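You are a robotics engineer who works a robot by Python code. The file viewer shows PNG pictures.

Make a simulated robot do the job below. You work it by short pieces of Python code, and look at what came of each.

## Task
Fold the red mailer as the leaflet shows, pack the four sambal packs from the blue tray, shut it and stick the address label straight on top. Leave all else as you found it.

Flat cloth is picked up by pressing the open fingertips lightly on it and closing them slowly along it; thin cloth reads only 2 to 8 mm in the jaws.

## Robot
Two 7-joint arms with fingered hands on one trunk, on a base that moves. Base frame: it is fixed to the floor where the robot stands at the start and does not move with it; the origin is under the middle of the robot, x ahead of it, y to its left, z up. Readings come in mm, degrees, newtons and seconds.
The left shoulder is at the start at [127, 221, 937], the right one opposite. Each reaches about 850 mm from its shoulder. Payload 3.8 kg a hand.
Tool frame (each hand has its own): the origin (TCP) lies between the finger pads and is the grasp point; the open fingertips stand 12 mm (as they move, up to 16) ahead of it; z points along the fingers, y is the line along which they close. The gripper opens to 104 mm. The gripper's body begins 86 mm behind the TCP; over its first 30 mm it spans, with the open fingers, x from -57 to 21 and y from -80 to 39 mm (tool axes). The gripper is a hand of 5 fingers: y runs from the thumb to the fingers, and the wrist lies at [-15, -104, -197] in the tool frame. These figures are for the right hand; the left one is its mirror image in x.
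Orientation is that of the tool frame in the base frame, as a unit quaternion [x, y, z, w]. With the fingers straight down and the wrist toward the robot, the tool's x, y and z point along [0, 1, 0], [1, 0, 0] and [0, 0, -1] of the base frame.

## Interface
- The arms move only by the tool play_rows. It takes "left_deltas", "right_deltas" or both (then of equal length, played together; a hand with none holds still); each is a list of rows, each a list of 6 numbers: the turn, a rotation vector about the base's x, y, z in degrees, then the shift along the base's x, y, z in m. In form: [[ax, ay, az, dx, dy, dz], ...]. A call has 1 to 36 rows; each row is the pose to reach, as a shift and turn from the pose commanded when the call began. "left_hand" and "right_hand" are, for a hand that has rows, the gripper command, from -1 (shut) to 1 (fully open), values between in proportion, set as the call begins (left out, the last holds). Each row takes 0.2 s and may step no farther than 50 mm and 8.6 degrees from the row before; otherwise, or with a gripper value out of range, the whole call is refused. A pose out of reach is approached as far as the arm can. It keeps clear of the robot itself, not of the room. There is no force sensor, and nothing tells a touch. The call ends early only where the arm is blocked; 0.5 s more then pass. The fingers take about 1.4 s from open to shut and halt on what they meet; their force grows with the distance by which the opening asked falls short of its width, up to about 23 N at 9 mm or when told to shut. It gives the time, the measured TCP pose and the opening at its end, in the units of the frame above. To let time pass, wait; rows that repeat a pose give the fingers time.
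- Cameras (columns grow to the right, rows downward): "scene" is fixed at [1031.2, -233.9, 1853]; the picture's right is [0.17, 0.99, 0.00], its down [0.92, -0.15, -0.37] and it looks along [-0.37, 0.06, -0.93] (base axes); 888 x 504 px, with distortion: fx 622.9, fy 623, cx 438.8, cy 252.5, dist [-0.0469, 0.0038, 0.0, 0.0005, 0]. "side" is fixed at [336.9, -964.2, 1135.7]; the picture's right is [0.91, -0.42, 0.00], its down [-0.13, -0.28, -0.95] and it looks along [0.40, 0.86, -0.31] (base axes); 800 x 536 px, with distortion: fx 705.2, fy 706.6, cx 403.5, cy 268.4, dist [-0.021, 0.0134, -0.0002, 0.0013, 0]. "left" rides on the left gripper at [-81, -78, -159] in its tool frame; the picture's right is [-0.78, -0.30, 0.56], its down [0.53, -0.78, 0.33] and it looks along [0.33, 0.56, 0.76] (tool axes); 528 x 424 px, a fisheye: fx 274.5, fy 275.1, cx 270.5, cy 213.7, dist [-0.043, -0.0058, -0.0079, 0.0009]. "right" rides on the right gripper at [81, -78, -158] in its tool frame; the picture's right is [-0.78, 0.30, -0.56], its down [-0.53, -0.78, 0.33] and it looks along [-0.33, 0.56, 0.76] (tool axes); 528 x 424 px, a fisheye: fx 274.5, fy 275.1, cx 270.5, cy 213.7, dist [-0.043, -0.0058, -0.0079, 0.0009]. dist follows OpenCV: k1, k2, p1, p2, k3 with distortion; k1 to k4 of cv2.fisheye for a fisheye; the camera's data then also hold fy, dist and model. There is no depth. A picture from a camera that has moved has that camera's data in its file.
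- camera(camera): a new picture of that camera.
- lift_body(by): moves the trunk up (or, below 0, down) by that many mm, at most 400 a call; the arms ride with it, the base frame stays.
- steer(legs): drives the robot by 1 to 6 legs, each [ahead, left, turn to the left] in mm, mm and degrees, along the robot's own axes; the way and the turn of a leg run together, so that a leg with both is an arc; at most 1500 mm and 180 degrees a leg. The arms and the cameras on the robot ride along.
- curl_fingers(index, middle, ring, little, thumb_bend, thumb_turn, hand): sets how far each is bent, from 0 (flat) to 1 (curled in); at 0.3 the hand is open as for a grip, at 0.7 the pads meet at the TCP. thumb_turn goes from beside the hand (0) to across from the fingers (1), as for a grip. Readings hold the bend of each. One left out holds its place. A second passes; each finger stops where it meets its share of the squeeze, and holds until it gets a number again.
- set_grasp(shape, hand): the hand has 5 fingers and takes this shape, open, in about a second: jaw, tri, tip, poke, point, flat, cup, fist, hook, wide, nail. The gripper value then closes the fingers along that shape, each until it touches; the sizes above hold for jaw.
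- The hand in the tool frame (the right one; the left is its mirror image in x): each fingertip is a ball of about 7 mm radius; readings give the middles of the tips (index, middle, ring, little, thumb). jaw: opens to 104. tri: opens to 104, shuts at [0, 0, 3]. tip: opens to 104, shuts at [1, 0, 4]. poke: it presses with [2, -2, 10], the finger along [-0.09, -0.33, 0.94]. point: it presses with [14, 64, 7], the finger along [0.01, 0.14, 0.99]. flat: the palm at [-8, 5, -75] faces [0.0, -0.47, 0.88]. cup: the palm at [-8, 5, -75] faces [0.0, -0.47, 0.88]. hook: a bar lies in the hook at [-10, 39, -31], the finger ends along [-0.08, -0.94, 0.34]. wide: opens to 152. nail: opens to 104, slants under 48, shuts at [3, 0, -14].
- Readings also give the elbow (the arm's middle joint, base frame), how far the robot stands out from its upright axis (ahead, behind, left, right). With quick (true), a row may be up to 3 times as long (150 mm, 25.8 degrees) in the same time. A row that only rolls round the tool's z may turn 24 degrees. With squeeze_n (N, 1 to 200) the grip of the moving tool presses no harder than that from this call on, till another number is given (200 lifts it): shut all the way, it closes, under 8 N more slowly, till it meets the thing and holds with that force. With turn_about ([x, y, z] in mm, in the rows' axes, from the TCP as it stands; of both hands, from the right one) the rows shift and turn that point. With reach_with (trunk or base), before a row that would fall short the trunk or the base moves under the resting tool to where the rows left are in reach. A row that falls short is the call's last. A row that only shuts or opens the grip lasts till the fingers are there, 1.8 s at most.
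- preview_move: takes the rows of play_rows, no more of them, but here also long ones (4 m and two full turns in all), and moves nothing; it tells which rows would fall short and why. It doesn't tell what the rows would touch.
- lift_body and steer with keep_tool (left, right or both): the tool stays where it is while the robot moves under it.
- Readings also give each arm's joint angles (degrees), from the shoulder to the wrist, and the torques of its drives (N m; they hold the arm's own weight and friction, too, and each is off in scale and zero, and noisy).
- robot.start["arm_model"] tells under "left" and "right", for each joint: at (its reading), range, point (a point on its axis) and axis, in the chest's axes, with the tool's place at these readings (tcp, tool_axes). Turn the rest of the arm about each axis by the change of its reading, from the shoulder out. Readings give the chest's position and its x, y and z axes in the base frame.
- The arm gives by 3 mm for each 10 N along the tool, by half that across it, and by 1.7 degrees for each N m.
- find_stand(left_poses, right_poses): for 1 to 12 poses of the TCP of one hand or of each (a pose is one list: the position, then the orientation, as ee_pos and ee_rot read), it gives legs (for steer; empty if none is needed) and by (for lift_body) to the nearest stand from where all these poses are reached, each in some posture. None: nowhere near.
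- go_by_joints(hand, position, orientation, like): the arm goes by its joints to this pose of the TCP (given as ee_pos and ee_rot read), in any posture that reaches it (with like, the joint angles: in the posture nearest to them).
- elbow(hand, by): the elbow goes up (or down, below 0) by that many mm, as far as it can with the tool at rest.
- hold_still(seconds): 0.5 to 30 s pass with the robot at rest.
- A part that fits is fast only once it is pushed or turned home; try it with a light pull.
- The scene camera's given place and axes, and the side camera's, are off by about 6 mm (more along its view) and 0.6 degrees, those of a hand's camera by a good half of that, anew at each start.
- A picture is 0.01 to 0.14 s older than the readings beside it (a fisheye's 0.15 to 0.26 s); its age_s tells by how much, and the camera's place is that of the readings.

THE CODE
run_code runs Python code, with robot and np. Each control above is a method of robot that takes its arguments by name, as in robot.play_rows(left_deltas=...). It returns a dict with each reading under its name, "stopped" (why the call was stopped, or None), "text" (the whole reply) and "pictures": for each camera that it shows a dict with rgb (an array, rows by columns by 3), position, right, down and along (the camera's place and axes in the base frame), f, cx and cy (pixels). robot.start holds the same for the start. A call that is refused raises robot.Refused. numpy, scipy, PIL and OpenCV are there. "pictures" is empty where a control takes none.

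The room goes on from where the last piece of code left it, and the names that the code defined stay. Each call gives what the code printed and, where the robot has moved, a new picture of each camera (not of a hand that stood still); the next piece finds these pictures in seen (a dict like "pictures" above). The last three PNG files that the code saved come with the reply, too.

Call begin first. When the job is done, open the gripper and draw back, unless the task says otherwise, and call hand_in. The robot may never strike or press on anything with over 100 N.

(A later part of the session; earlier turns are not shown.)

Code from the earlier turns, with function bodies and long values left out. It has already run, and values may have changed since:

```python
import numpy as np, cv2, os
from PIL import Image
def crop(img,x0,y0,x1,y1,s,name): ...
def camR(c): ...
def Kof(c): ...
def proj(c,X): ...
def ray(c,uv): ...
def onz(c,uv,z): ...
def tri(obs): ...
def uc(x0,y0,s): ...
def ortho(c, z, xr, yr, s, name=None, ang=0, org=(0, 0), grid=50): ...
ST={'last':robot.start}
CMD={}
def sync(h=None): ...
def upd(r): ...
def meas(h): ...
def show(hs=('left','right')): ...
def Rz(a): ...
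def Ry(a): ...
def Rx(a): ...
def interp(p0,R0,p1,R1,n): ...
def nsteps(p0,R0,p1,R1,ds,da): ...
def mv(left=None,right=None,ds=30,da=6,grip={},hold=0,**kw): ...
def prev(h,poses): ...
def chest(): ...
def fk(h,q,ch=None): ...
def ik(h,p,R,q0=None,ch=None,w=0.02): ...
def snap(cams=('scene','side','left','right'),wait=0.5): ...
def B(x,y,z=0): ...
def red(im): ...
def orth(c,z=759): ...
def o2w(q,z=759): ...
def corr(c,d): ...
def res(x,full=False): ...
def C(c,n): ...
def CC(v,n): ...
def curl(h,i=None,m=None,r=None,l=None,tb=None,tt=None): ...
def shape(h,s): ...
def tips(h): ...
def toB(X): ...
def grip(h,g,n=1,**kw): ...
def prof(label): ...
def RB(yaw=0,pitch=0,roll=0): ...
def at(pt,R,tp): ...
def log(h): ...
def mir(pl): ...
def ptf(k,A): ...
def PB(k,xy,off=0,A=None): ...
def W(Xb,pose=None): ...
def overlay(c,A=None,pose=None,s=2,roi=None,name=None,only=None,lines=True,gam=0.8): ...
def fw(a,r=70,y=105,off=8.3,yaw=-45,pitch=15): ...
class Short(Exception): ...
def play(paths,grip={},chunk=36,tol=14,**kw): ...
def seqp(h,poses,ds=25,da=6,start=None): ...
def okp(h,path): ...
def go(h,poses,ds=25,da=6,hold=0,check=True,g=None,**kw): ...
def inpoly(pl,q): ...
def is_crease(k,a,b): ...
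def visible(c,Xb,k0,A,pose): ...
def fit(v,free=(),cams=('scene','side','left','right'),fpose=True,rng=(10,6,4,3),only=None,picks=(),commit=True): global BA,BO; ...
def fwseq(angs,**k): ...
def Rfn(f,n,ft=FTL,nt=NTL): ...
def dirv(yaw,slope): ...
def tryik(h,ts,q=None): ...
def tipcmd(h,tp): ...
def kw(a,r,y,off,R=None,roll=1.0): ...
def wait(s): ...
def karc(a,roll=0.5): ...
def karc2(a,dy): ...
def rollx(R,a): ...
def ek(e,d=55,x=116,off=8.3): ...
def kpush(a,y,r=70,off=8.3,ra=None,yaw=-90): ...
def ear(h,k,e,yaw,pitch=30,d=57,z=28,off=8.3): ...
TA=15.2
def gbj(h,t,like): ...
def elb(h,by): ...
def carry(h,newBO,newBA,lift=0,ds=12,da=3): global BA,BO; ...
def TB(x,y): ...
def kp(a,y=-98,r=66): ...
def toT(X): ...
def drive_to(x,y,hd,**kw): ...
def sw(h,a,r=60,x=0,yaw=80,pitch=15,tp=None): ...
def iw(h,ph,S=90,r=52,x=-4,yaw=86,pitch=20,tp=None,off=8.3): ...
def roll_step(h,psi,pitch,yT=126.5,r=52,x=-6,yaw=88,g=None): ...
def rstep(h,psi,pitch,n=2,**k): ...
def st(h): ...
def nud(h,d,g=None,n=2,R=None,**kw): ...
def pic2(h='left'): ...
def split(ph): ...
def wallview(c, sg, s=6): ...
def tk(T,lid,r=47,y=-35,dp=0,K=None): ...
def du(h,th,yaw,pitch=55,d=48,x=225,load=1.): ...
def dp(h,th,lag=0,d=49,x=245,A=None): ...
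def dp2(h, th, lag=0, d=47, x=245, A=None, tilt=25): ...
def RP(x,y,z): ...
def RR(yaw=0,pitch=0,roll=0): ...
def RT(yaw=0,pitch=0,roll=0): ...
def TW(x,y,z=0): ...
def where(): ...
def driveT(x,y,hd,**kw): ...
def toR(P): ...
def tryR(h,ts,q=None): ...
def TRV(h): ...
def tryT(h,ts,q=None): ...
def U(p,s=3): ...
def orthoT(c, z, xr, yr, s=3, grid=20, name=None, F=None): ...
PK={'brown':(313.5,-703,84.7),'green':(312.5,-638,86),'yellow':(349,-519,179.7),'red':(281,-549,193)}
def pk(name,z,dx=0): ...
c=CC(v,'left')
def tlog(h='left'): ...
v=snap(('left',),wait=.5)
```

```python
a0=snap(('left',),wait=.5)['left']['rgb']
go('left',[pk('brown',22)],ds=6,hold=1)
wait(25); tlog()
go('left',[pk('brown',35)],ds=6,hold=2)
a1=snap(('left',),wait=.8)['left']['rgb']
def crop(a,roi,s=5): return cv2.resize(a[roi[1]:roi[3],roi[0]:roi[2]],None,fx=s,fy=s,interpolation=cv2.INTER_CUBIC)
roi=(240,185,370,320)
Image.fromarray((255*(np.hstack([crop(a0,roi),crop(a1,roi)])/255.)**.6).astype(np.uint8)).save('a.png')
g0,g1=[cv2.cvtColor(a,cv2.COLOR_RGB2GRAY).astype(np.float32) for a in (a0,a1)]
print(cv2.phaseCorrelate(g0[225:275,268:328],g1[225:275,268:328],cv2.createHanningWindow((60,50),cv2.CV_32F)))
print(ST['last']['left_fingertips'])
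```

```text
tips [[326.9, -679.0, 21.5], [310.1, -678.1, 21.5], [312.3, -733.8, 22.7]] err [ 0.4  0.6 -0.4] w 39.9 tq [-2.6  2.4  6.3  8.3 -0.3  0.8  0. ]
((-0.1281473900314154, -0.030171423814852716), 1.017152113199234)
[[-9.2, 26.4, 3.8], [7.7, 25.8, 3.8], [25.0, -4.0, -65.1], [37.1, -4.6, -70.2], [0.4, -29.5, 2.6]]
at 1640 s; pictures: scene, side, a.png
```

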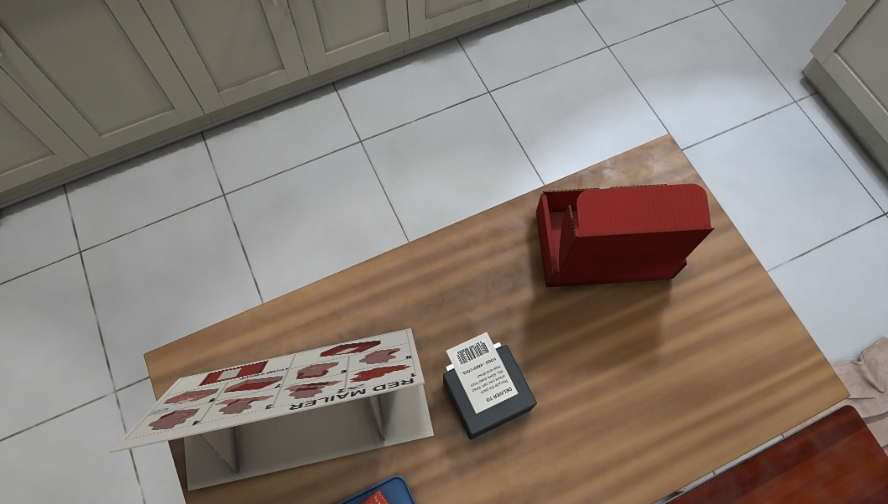

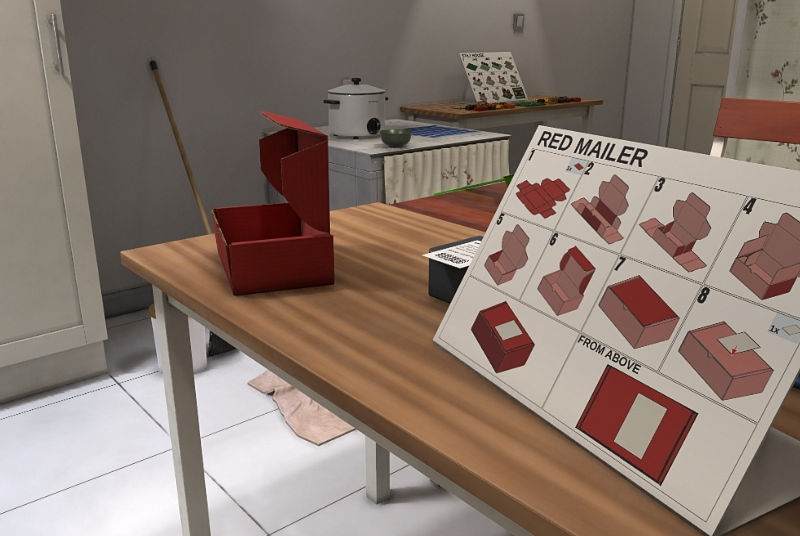

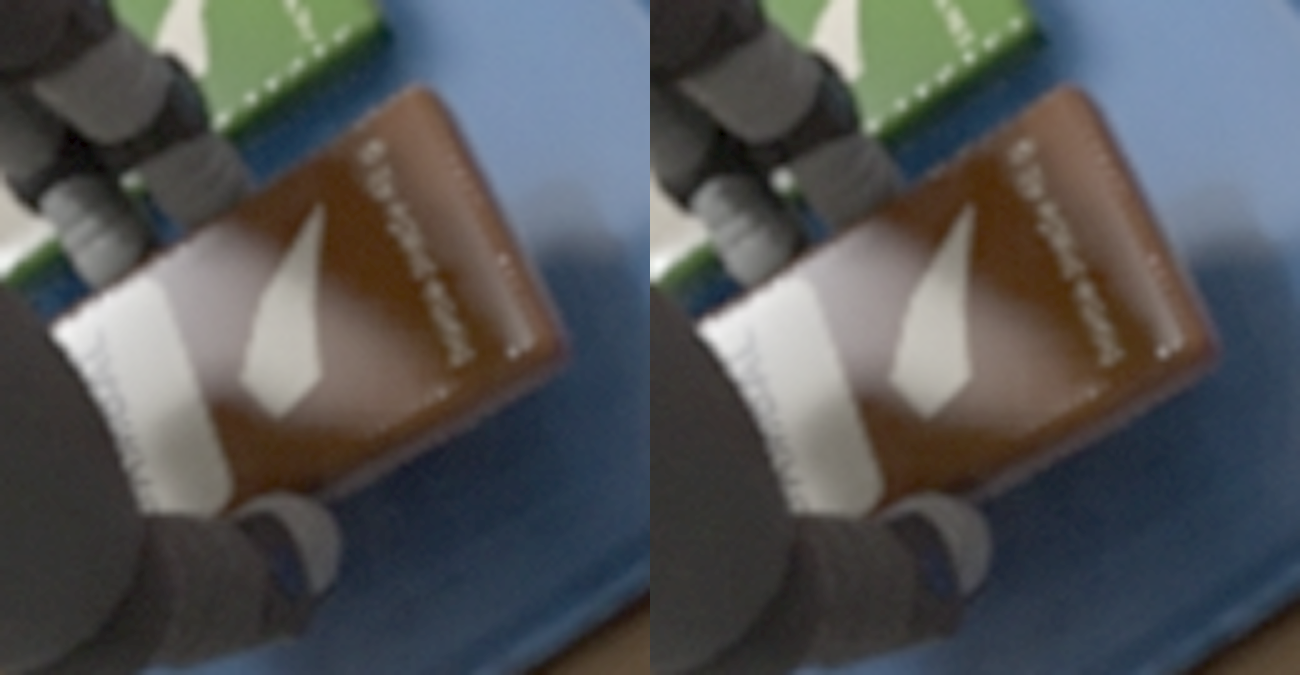

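```python
def TRV(h): 
    sg=1 if h=='left' else -1
    return (RP(540,sg*190,1070),RR(-sg*5,40))
def to_travel():
    ps=[(TW(400,-610,110),RT(70,3)),(TW(480,-600,165),RT(55,5)),(TW(600,-620,205),RT(45,10)),(TW(740,-700,265),RT(35,25)),TRV('left')]
    go('left',ps,ds=22,da=5,hold=1); show('left'); print('elb',toR(ST['last']['left_elbow']).round(0),toR(ST['last']['right_elbow']).round(0)); where()
go('left',[pk('brown',55)],ds=10)
to_travel()
a1=snap(('left',),wait=.8)['left']['rgb']
Image.fromarray((255*(np.hstack([crop(a0,roi),crop(a1,roi)])/255.)**.6).astype(np.uint8)).save('a.png')
tlog()
```

```text
left p [1586.2 -437.  1072.2] err [-0.8  1.7  2.2] rerr [ 0.2 -0.3 -0.1] w 39.8 q [ 20.  46. -18. 133.   7. -58.  44.] elb [1121. -574. 1009.]
elb [ 116.  425. 1009.] [ 105. -290.  931.]
robot T [  429. -1207.] hd T 30.0 chest z 1209.3 out [582.0, 369.0, 502.0, 362.0]
tips [[826.4, -769.6, 322.1], [818.4, -753.4, 322.1], [783.0, -779.2, 286.8]] err [0.1 1.6 0.4] w 39.8 tq [ 6.5  4.1  8.7  5.6 -0.6  1.   0. ]
at 1648 s; pictures: scene, left, side, a.png
```

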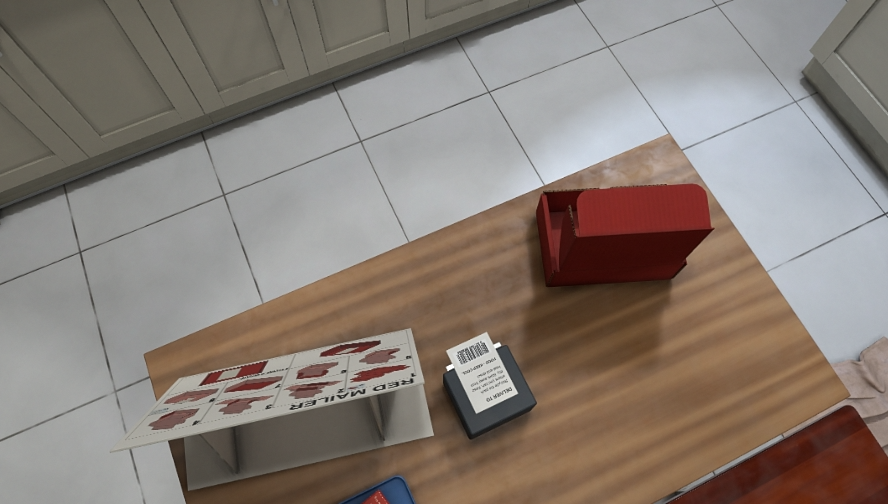

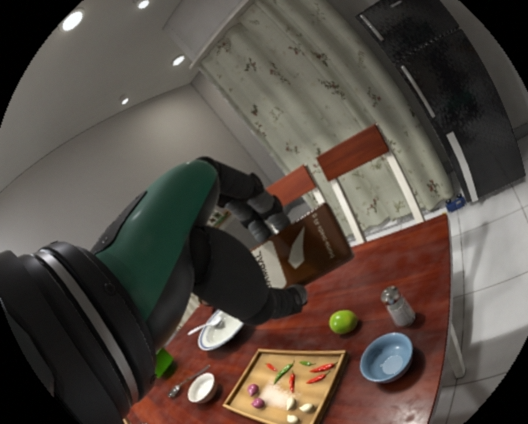

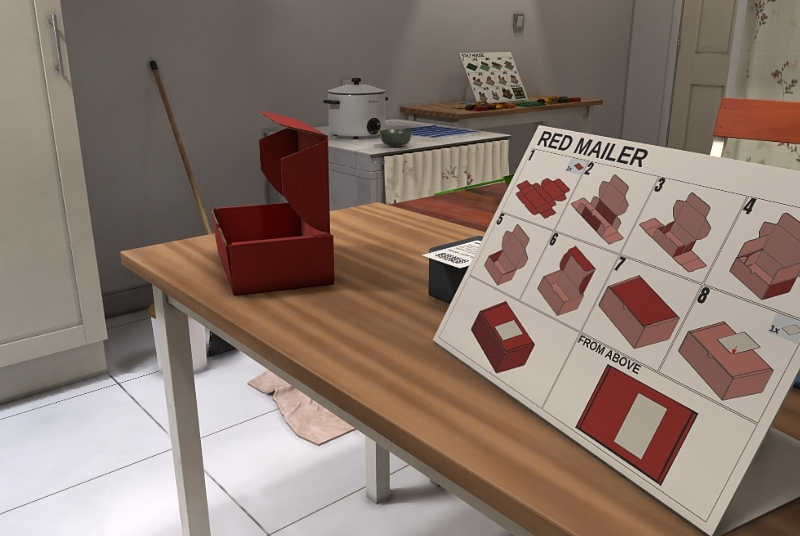

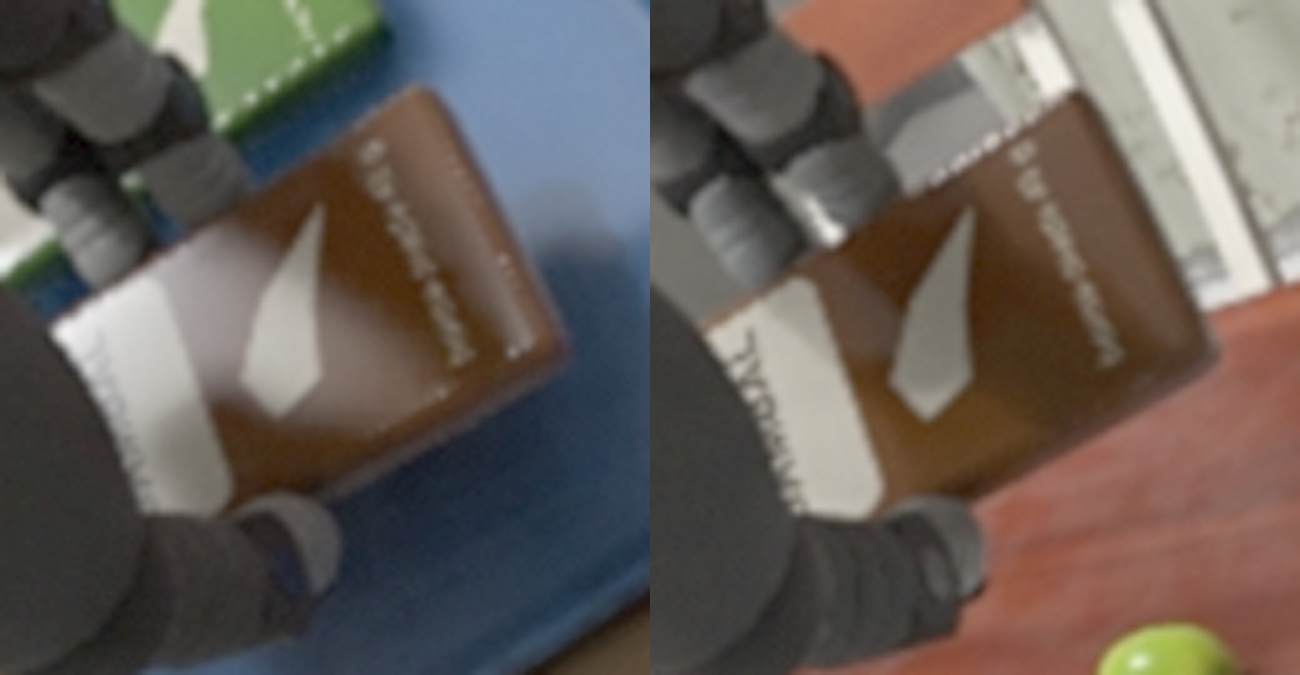

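```python
def tuck():
    for _ in range(3):
        e=toR(ST['last']['left_elbow'])
        if e[1]<300: break
        elb('left',-(e[2]-925)-3)
    print('elb',toR(ST['last']['left_elbow']).round(0)); where()
    assert toR(ST['last']['left_elbow'])[1]<310
def to_box():
    driveT(430,-1210,0); driveT(-700,-1215,0); driveT(-700,-110,0); driveT(-600,-110,0)
tuck(); to_box(); tlog()
v=snap(); fit(v,[],rng=(16,12,8,5),cams=('scene','side'))
a1=v['left']['rgb']
Image.fromarray((255*(np.hstack([crop(a0,roi),crop(a1,roi)])/255.)**.6).astype(np.uint8)).save('a.png')
# odometry check: robot's own hand in the fixed cameras
im=overlay(CC(v,'side'),s=3,roi=(100,0,480,310),only=['lid','SR','F','T','dR'])
for h in ('left','right'):
  for u in (proj(CC(v,'side'),tips(h))-[100,0]+.5)*3-.5: cv2.circle(im,tuple(int(x) for x in u),3,(255,255,0),-1)
Image.fromarray(im).save('b.png')
im=overlay(CC(v,'scene'),s=3,roi=(380,80,780,330),only=['lid','SR','F','T','dR'])
for h in ('left','right'):
  for u in (proj(CC(v,'scene'),tips(h))-[380,80]+.5)*3-.5: cv2.circle(im,tuple(int(x) for x in u),3,(255,255,0),-1)
Image.fromarray(im).save('c.png')
```

```text
left p [1586.9 -437.1 1070.8] err [-0.1  1.6  0.8] rerr [ 0.2 -0.3 -0.1] w 39.7 q [ 13.  13.  -4. 133.   7. -62.  10.] elb [1211. -680.  928.]
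elb [104. 287. 928.]
robot T [  429. -1207.] hd T 30.0 chest z 1209.6 out [582.0, 369.0, 359.0, 362.0]
[1339.7, -953.0, 15.1]
robot T [  428. -1204.] hd T -0.1 chest z 1209.4 out [582.0, 364.0, 345.0, 350.0]
[249.9, -1260.9, 14.8]
robot T [ -704. -1215.] hd T -0.4 chest z 1209.5 out [582.0, 344.0, 345.0, 350.0]
[-44.4, -177.4, 15.0]
robot T [-704.  -93.] hd T -0.2 chest z 1209.3 out [582.0, 345.0, 349.0, 350.0]
[63.8, -169.9, 14.9]
robot T [-598. -114.] hd T -0.3 chest z 1207.8 out [582.0, 387.0, 345.0, 350.0]
tips [[-37.4, 64.5, 322.3], [-36.2, 82.3, 321.9], [-79.7, 77.7, 285.7]] err [0. 0. 0.] w 40.7 tq [ 6.5  0.7  3.7  7.9 -0.2  1.3 -0. ]
fit: d [-1.1  0.3] BO [612.2 149.2] BA -6.0 {} {} med 0.87
at 1669 s; pictures: scene, right, left, side, a.png, b.png, c.png
```

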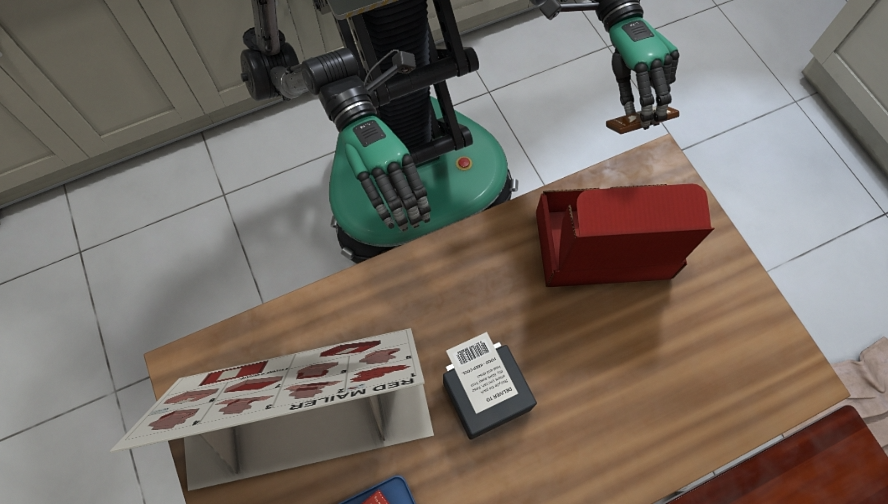

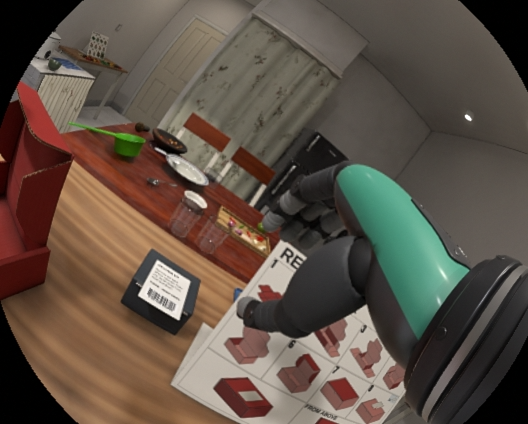

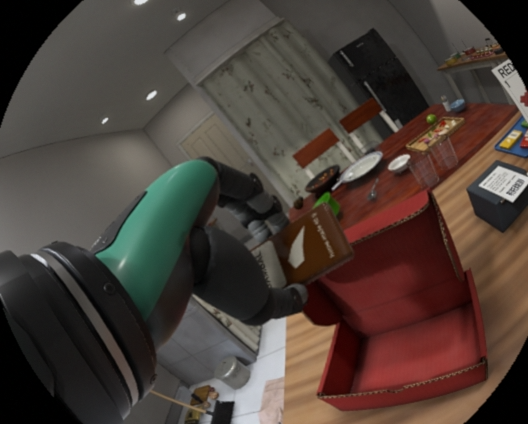

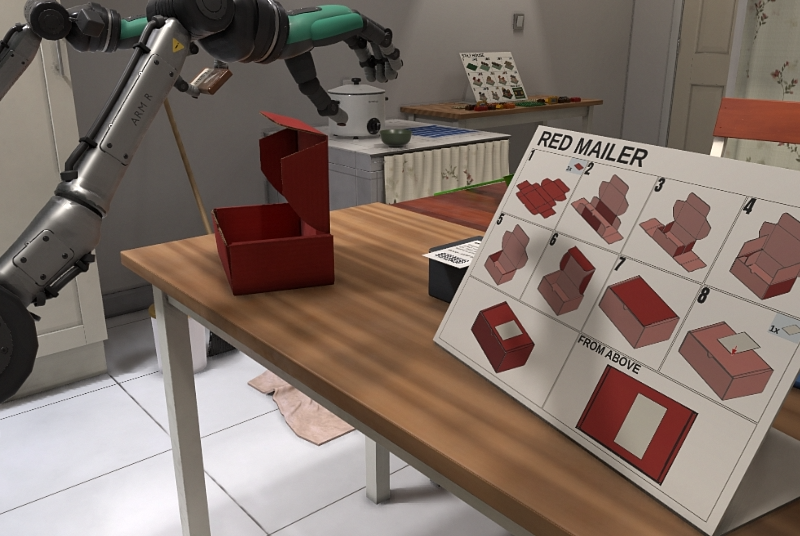

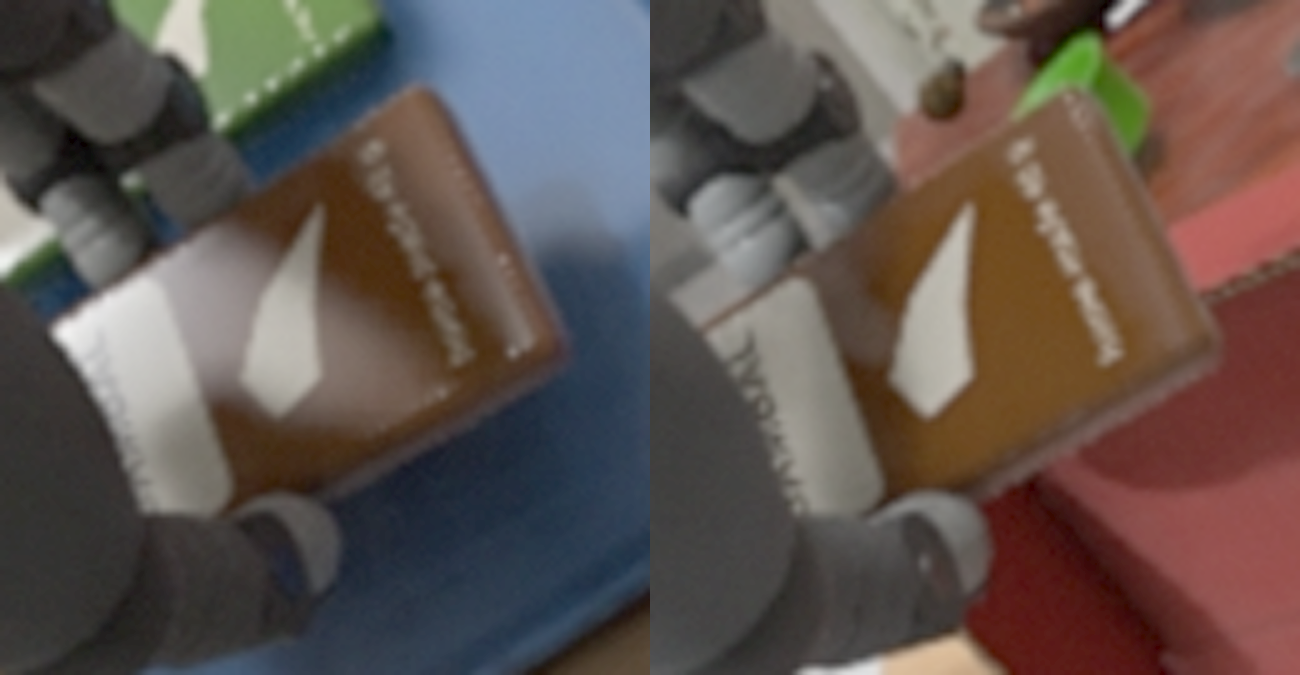

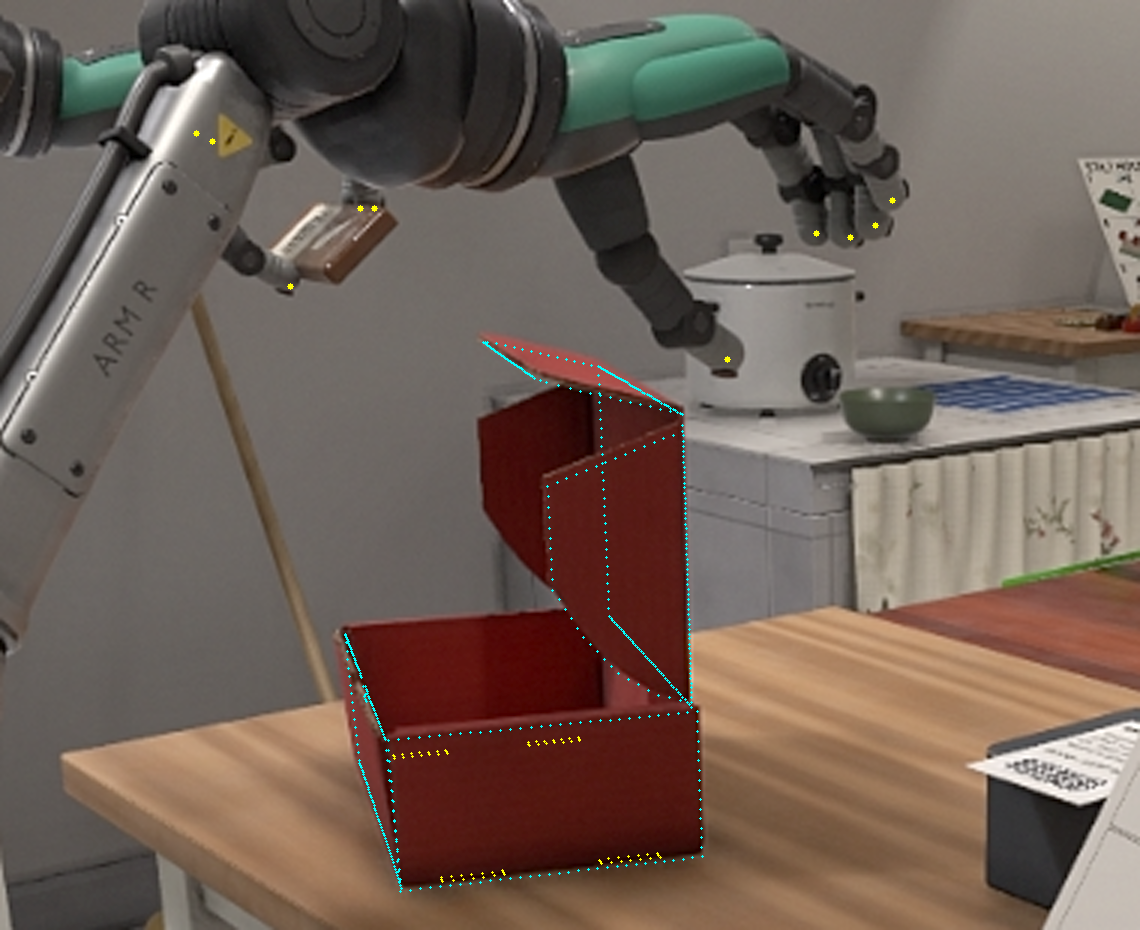

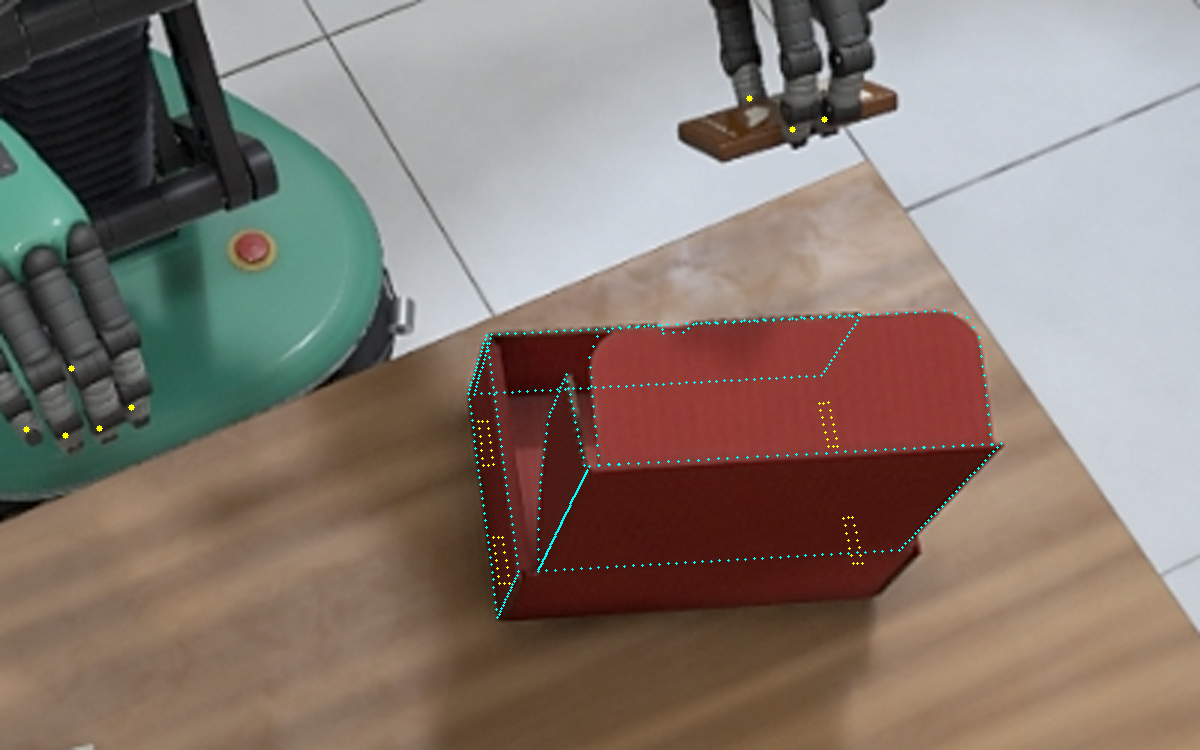

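```python
def pb(x,y,z,yaw=0,pitch=0): return at(B(x,y,z),RB(yaw,pitch),[1.5,0,3.7])
ps=[pb(-105,0,215,10,20),pb(-80,0,135,0,5),pb(-30,0,108),pb(-5,0,80),pb(6,0,45)]
tryik('left',ps+[pb(6,0,10)])
go('left',ps,ds=18,da=5,hold=1)
v=snap(); fit(v,[],rng=(10,6,4))
go('left',[pb(6,0,18)],ds=8,hold=1); log('left')
for z in (13,10.5):
    go('left',[pb(6,0,z)],ds=4,hold=2); wait(.5); log('left')
v=snap(); overlay(CC(v,'left'),s=2,name='a.png',only=['base','F','K'],gam=.6)
```

```text
[ 12.  18.  -2. 128.  20. -75.   5.] e0.0 elb [-534.  -47.  172.] wr [-272.  -16.  368.] d329
[ 21.  19.  -7. 108.  28. -78.  -6.] e0.0 elb [-495.  -32.  185.] wr [-202.   14.  326.] d413
[ 31.  14. -12.  91.  25. -77.  -7.] e0.0 elb [-442.  -37.  202.] wr [-134.   14.  309.] d477
[ 34.  12. -14.  82.  24. -71.  -9.] e0.0 elb [-425.  -43.  208.] wr [-109.   14.  281.] d508
[ 35.  11. -15.  75.  23. -65. -10.] e0.0 elb [-420.  -49.  208.] wr [-98.  14. 246.] d530
[ 34.  10. -15.  70.  23. -60. -12.] e0.0 elb [-421.  -54.  206.] wr [-98.  14. 211.] d544
fit: d [0.2 0.4] BO [612.5 149.5] BA -6.4 {} {} med 0.96
cmd [ 6.  -1.5 21.7] err [ 2.2 -1.3  2.3] tipz [19.2 20.1 89.2 94.3 21.2] ft [ -7.7  25.4   4.7   8.7  25.8   3.8   0.5 -30.1   2.9] tq [9.6 0.4 4.7 9.8 0.1 1.  0.1]
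cmd [ 6.  -1.5 16.7] err [-0.2 -0.3  0.6] tipz [12.6 13.5 82.4 87.6 14.4] ft [ -7.7  25.4   4.7   8.7  25.8   3.8   0.5 -30.1   2.9] tq [10.5  0.6  5.   9.3  0.   0.9 -0. ]
cmd [ 6.  -1.5 14.2] err [1.8 0.9 1. ] tipz [10.5 11.4 80.3 85.5 12.3] ft [ -7.7  25.4   4.7   8.7  25.8   3.8   0.2 -30.2   2.9] tq [10.3  0.2  4.5  9.3  0.   0.9 -0. ]
at 1679 s; pictures: scene, left, side, a.png
```

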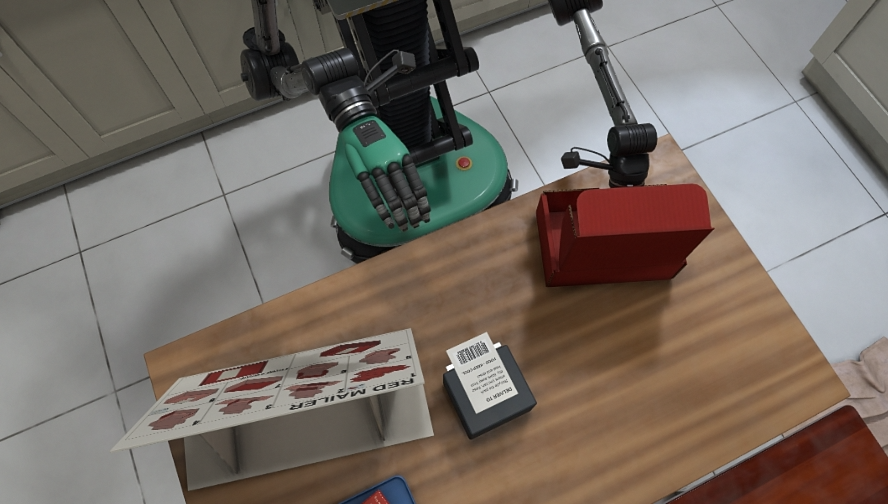

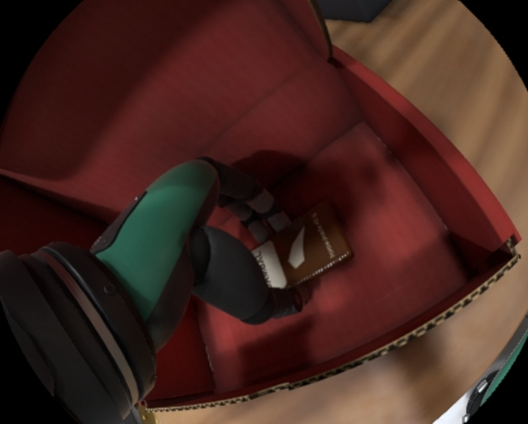

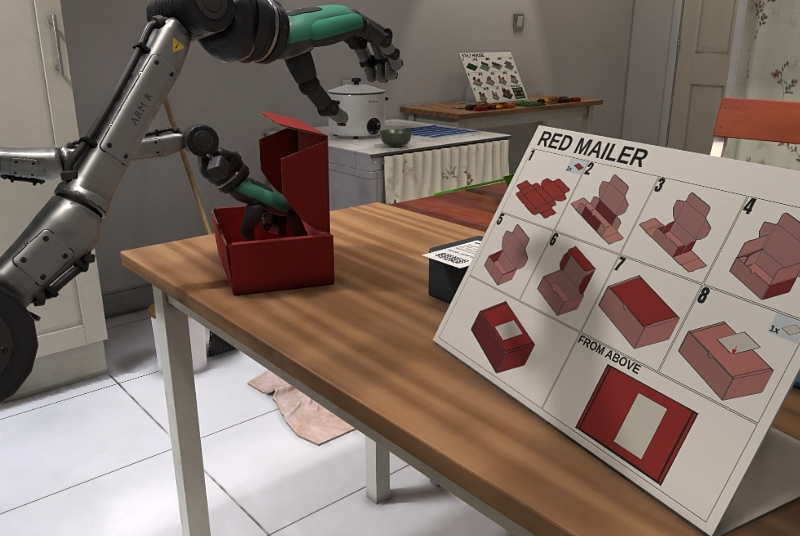

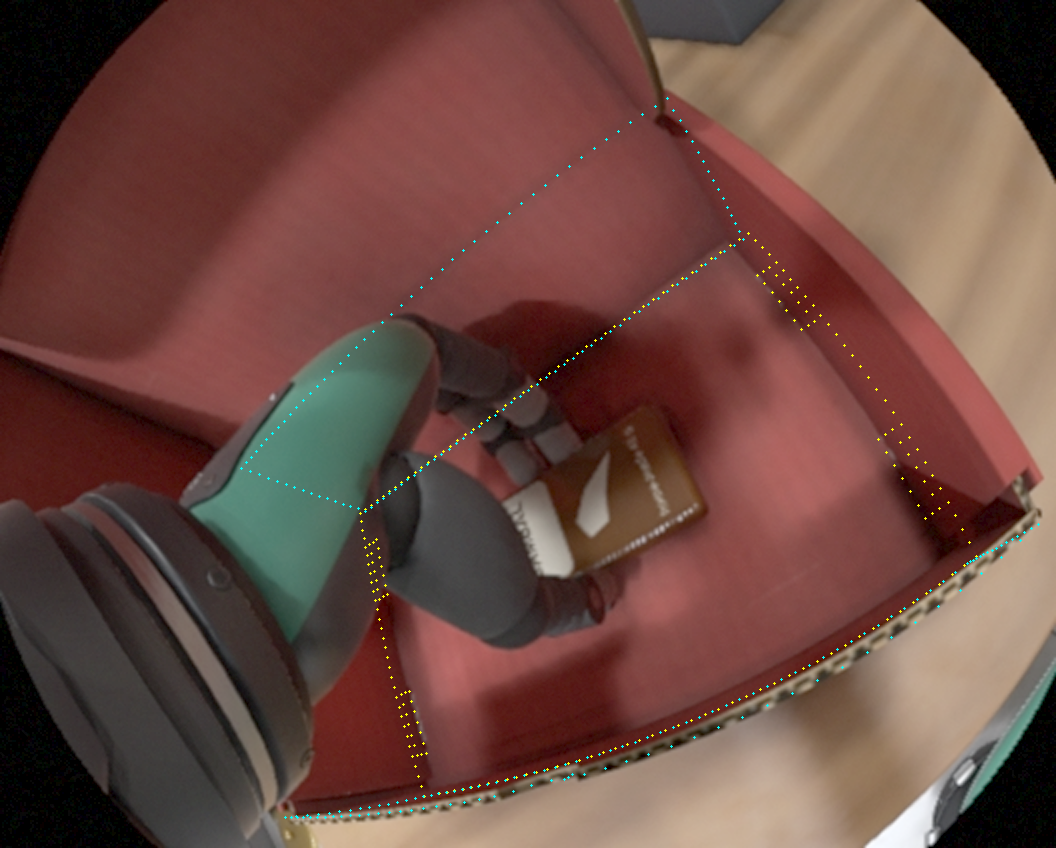

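```python
go('left',[pb(6,0,8.5)],ds=4,hold=2); log('left')
grip('left',0.05,n=4); wait(.5); print(ST['last']['left_gripper_width'])
def out_of_box(z0=45):
    go('left',[pb(6,0,z0+0),pb(-5,0,max(80,z0+10)),pb(-30,0,108),pb(-80,0,135,0,5),pb(-105,0,215,10,20)],ds=18,da=5,hold=1)
out_of_box()
v=snap(); fit(v,[],rng=(10,6,4)); fit(v,['dL','dR','T','lid','F'])
overlay(CC(v,'left'),s=2,name='a.png',only=['F','K','dL','dR','T'],gam=.6)
```

```text
cmd [ 6.  -1.5 12.2] err [ 1.3 -0.   1.2] tipz [ 8.7  9.6 78.5 83.7 10.5] ft [ -7.7  25.4   4.7   8.7  25.8   3.8   0.2 -30.2   2.9] tq [10.3 -0.5  4.9  9.3  0.1  1.   0. ]
54.9
fit: d [-0.1 -1. ] BO [612.3 148.5] BA -6.2 {} {} med 0.90
fit: d [-0.1 -1. ] BO [612.1 147.5] BA -6.0 {'dL': 91.8, 'dR': 96.3, 'T': 75.4, 'lid': 0.5, 'F': 88.1} {'dL': 47, 'dR': 126, 'T': 171, 'lid': 0, 'F': 109} med 0.64
at 1687 s; pictures: scene, left, side, a.png
```

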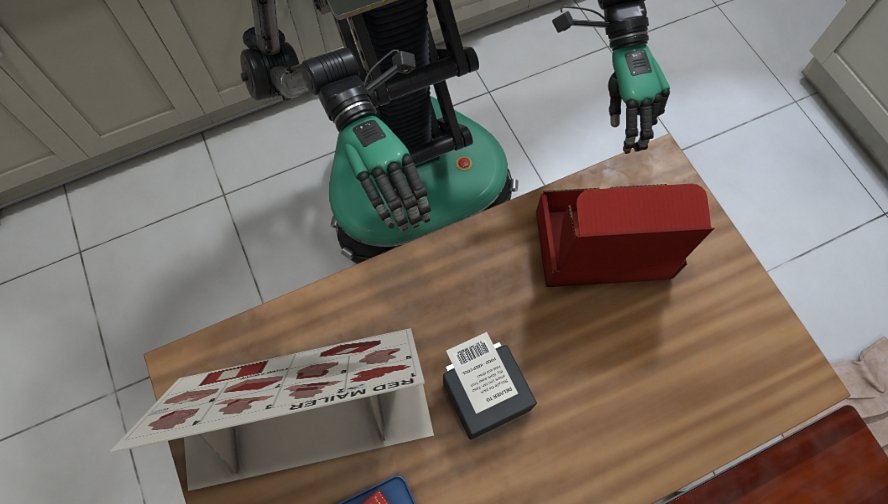

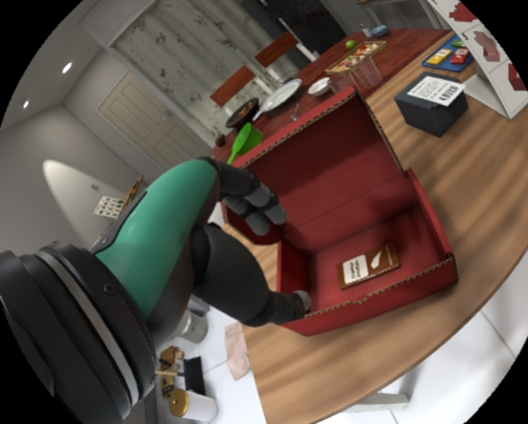

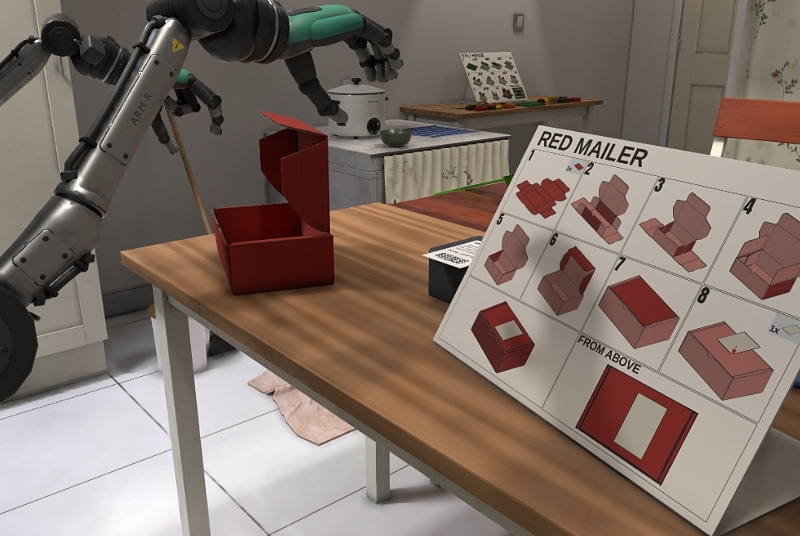

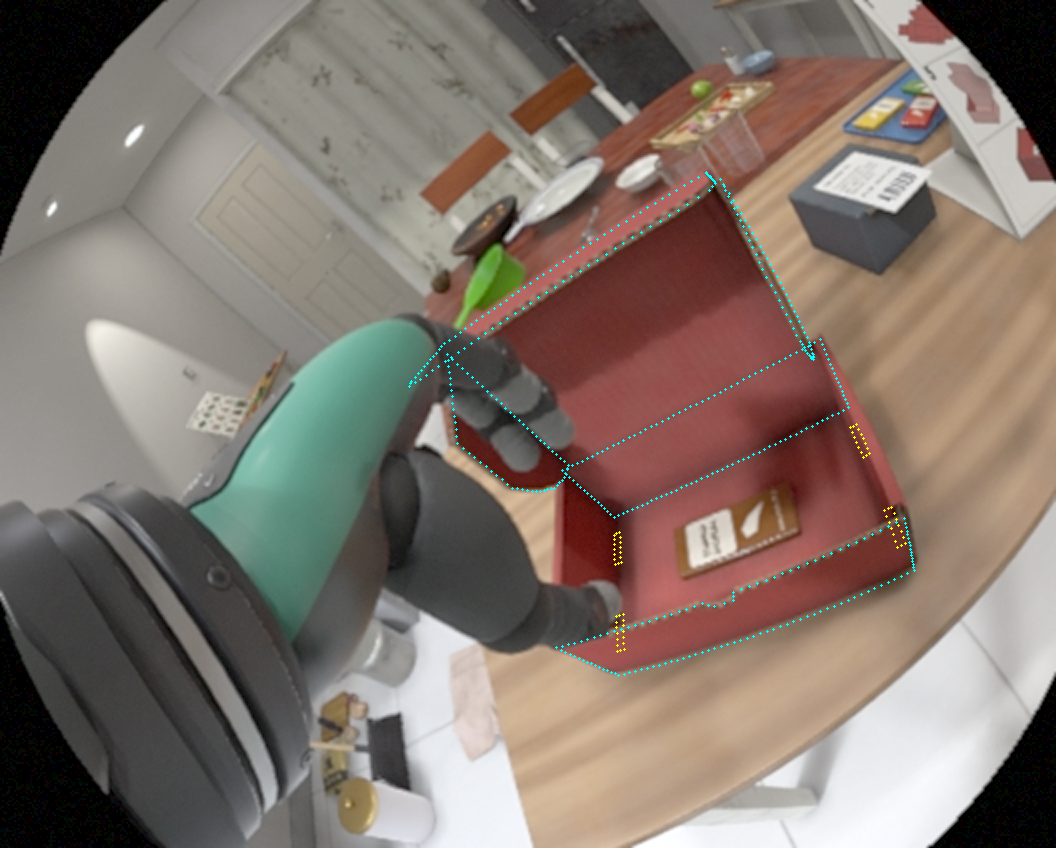

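```python
def to_tray():
    go('left',[TRV('left')]); tuck()
    driveT(-700,-110,0); driveT(-700,-1215,0); driveT(430,-1210,0); driveT(430,-1205,30)
    go('left',[(TW(740,-700,260),RT(35,25)),(TW(600,-620,200),RT(45,10)),(TW(450,-600,170),RT(55,5)),(TW(350,-560,120),RT(72,5))],hold=1)
def findpack(c,name,z=11.5,out=None):
    xr,yr,s=(220,420),(-780,-440),3
    im=orthoT(c,z,xr,yr,s,grid=0); hsv=cv2.cvtColor(im,cv2.COLOR_RGB2HSV).astype(int); Hh,S,V=hsv[...,0],hsv[...,1],hsv[...,2]
    x0,y0,a=PK[name]; Xg=xr[1]-np.arange(im.shape[0])[:,None]/s; Yg=yr[1]-np.arange(im.shape[1])[None,:]/s
    ca,sa=np.cos(np.radians(a)),np.sin(np.radians(a)); near=(np.abs((Xg-x0)*ca+(Yg-y0)*sa)<31)&(np.abs(-(Xg-x0)*sa+(Yg-y0)*ca)<58)
    m={'green':(Hh>30)&(Hh<70),'yellow':(Hh>15)&(Hh<32),'red':(Hh<8)|(Hh>170)}[name]&(S>45)&(V>50)&near
    m=cv2.morphologyEx(m.astype(np.uint8),cv2.MORPH_OPEN,np.ones((5,5),np.uint8))
    r,cc=np.nonzero(m); P=np.c_[xr[1]-r/s,yr[1]-cc/s].astype(np.float32); (cx,cy),(w,h),an=cv2.minAreaRect(P)
    an=an if w<h else an+90; an=(an-a+90)%180-90+a
    print(name,'centre %.1f %.1f size %.1f x %.1f grip axis %.1f'%(cx,cy,min(w,h),max(w,h),an))
    im=orthoT(c,z,xr,yr,s,grid=20)
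    bx=cv2.boxPoints(((x0,y0),(45,100),a)); cv2.polylines(im,[np.c_[(yr[1]-bx[:,1])*s,(xr[1]-bx[:,0])*s].astype(np.int32)],True,(255,0,255),1)
    if out: Image.fromarray(im).save(out)
    return cx,cy,an
to_tray()
v=snap(('left',),wait=1.5); g=findpack(CC(v,'left'),'green',out='a.png')
```

```text
left p [ 537.1  149.5 1069.8] err [ 0.3 -3.1 -0.2] rerr [-0.1  0.1  0.2] w 54.9 q [ 13.  11.  -4. 132.   6. -62.   9.] elb [ 96. 128. 924.]
elb [108. 279. 924.]
robot T [-598. -114.] hd T -0.3 chest z 1209.4 out [584.0, 387.0, 342.0, 350.0]
[-35.3, -194.3, 14.9]
robot T [-700. -111.] hd T -0.3 chest z 1208.9 out [583.0, 345.0, 343.0, 350.0]
[261.0, -1248.9, 16.1]
robot T [ -690. -1207.] hd T 0.9 chest z 1209.3 out [584.0, 344.0, 333.0, 350.0]
[1327.6, -972.5, 15.3]
robot T [  412. -1220.] hd T 0.1 chest z 1209.1 out [584.0, 383.0, 333.0, 350.0]
[1342.5, -958.2, 44.9]
robot T [  430. -1210.] hd T 29.7 chest z 1209.3 out [584.0, 361.0, 354.0, 350.0]
green centre 314.1 -630.7 size 46.5 x 99.0 grip axis 86.2
at 1718 s; pictures: scene, right, left, side, a.png
```

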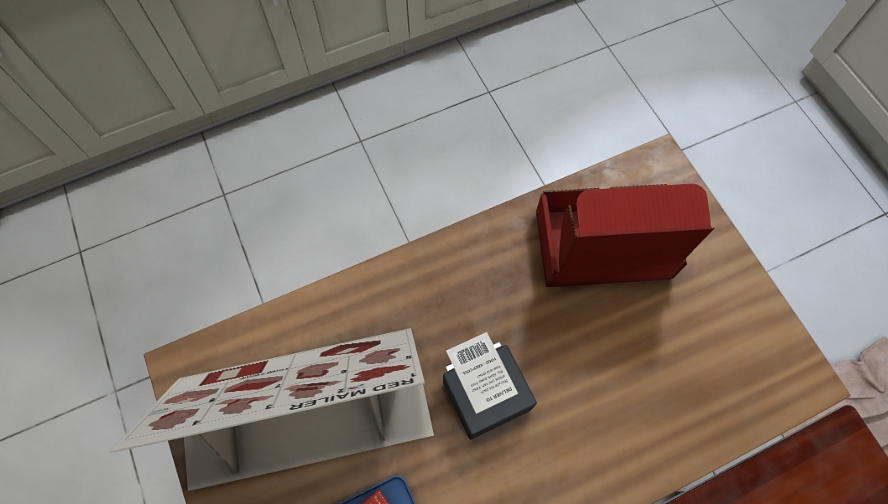

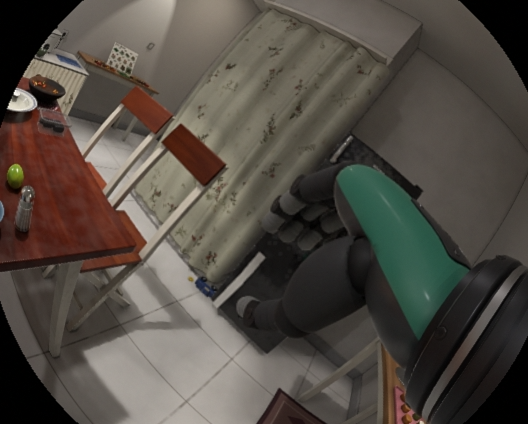

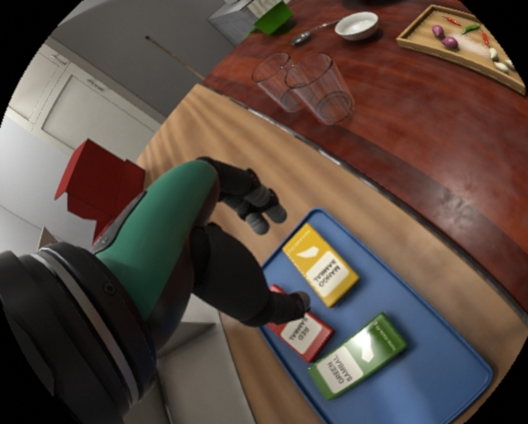

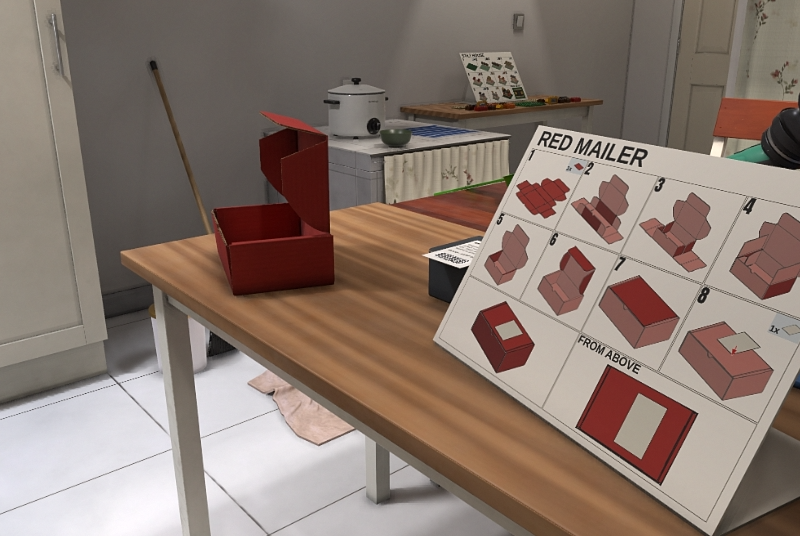

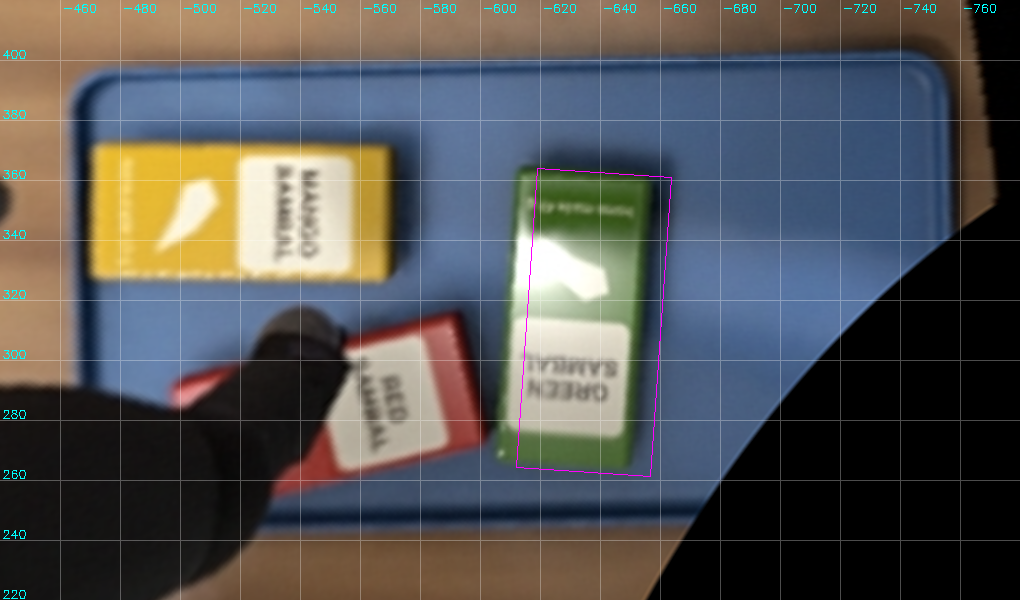

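```python
PK['green']=(314.1,-631.2,86.2)
y=findpack(CC(v,'left'),'yellow'); PK['yellow']=(349.3,-520,179.7)
ps=[(TW(350,-540,100),RT(110,2)),(TW(350,-525,80),RT(150,0)),pk('yellow',60)]
tryT('left',ps+[pk('yellow',8)])
go('left',ps,hold=2,g=0.02); show('left'); wait(1); tlog()
v=snap(('left',),wait=.5); findpack(CC(v,'left'),'yellow',out='a.png')
```

```text
yellow centre 349.6 -519.8 size 46.6 x 102.1 grip axis 179.6
[ -1.   9.  52. 116.  -9. -86.  29.] e0.0 elbT [ 307. -943.  159.] wrT [ 374. -650.  294.] d380
[ 14.  12.  47.  99. -35. -99.  62.] e0.0 elbT [ 367. -894.  170.] wrT [ 433. -590.  277.] d448
[  26.   16.   48.   81.  -45. -108.   86.] e0.0 elbT [ 403. -853.  195.] wrT [ 454. -534.  261.] d509
[  25.   14.   50.   74.  -44. -102.   92.] e0.0 elbT [ 402. -859.  191.] wrT [ 454. -534.  209.] d530
left p [1082.9 -312.2  826.3] err [-0.8  0.1  0.1] rerr [ 0.2 -0.1  0.1] w 53.3 q [  28.   14.   51.   82.  -48. -107.   84.] elb [1234. -619.  959.]
tips [[316.0, -509.8, 59.3], [315.8, -527.5, 59.4], [383.6, -518.6, 60.3]] err [-0.6  0.2 -0.1] w 53.3 tq [ 6.4  9.  -1.   8.5 -0.5  0.2  0. ]
yellow centre 347.3 -518.9 size 47.5 x 96.6 grip axis 179.5
at 1724 s; pictures: scene, left, side, a.png
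```

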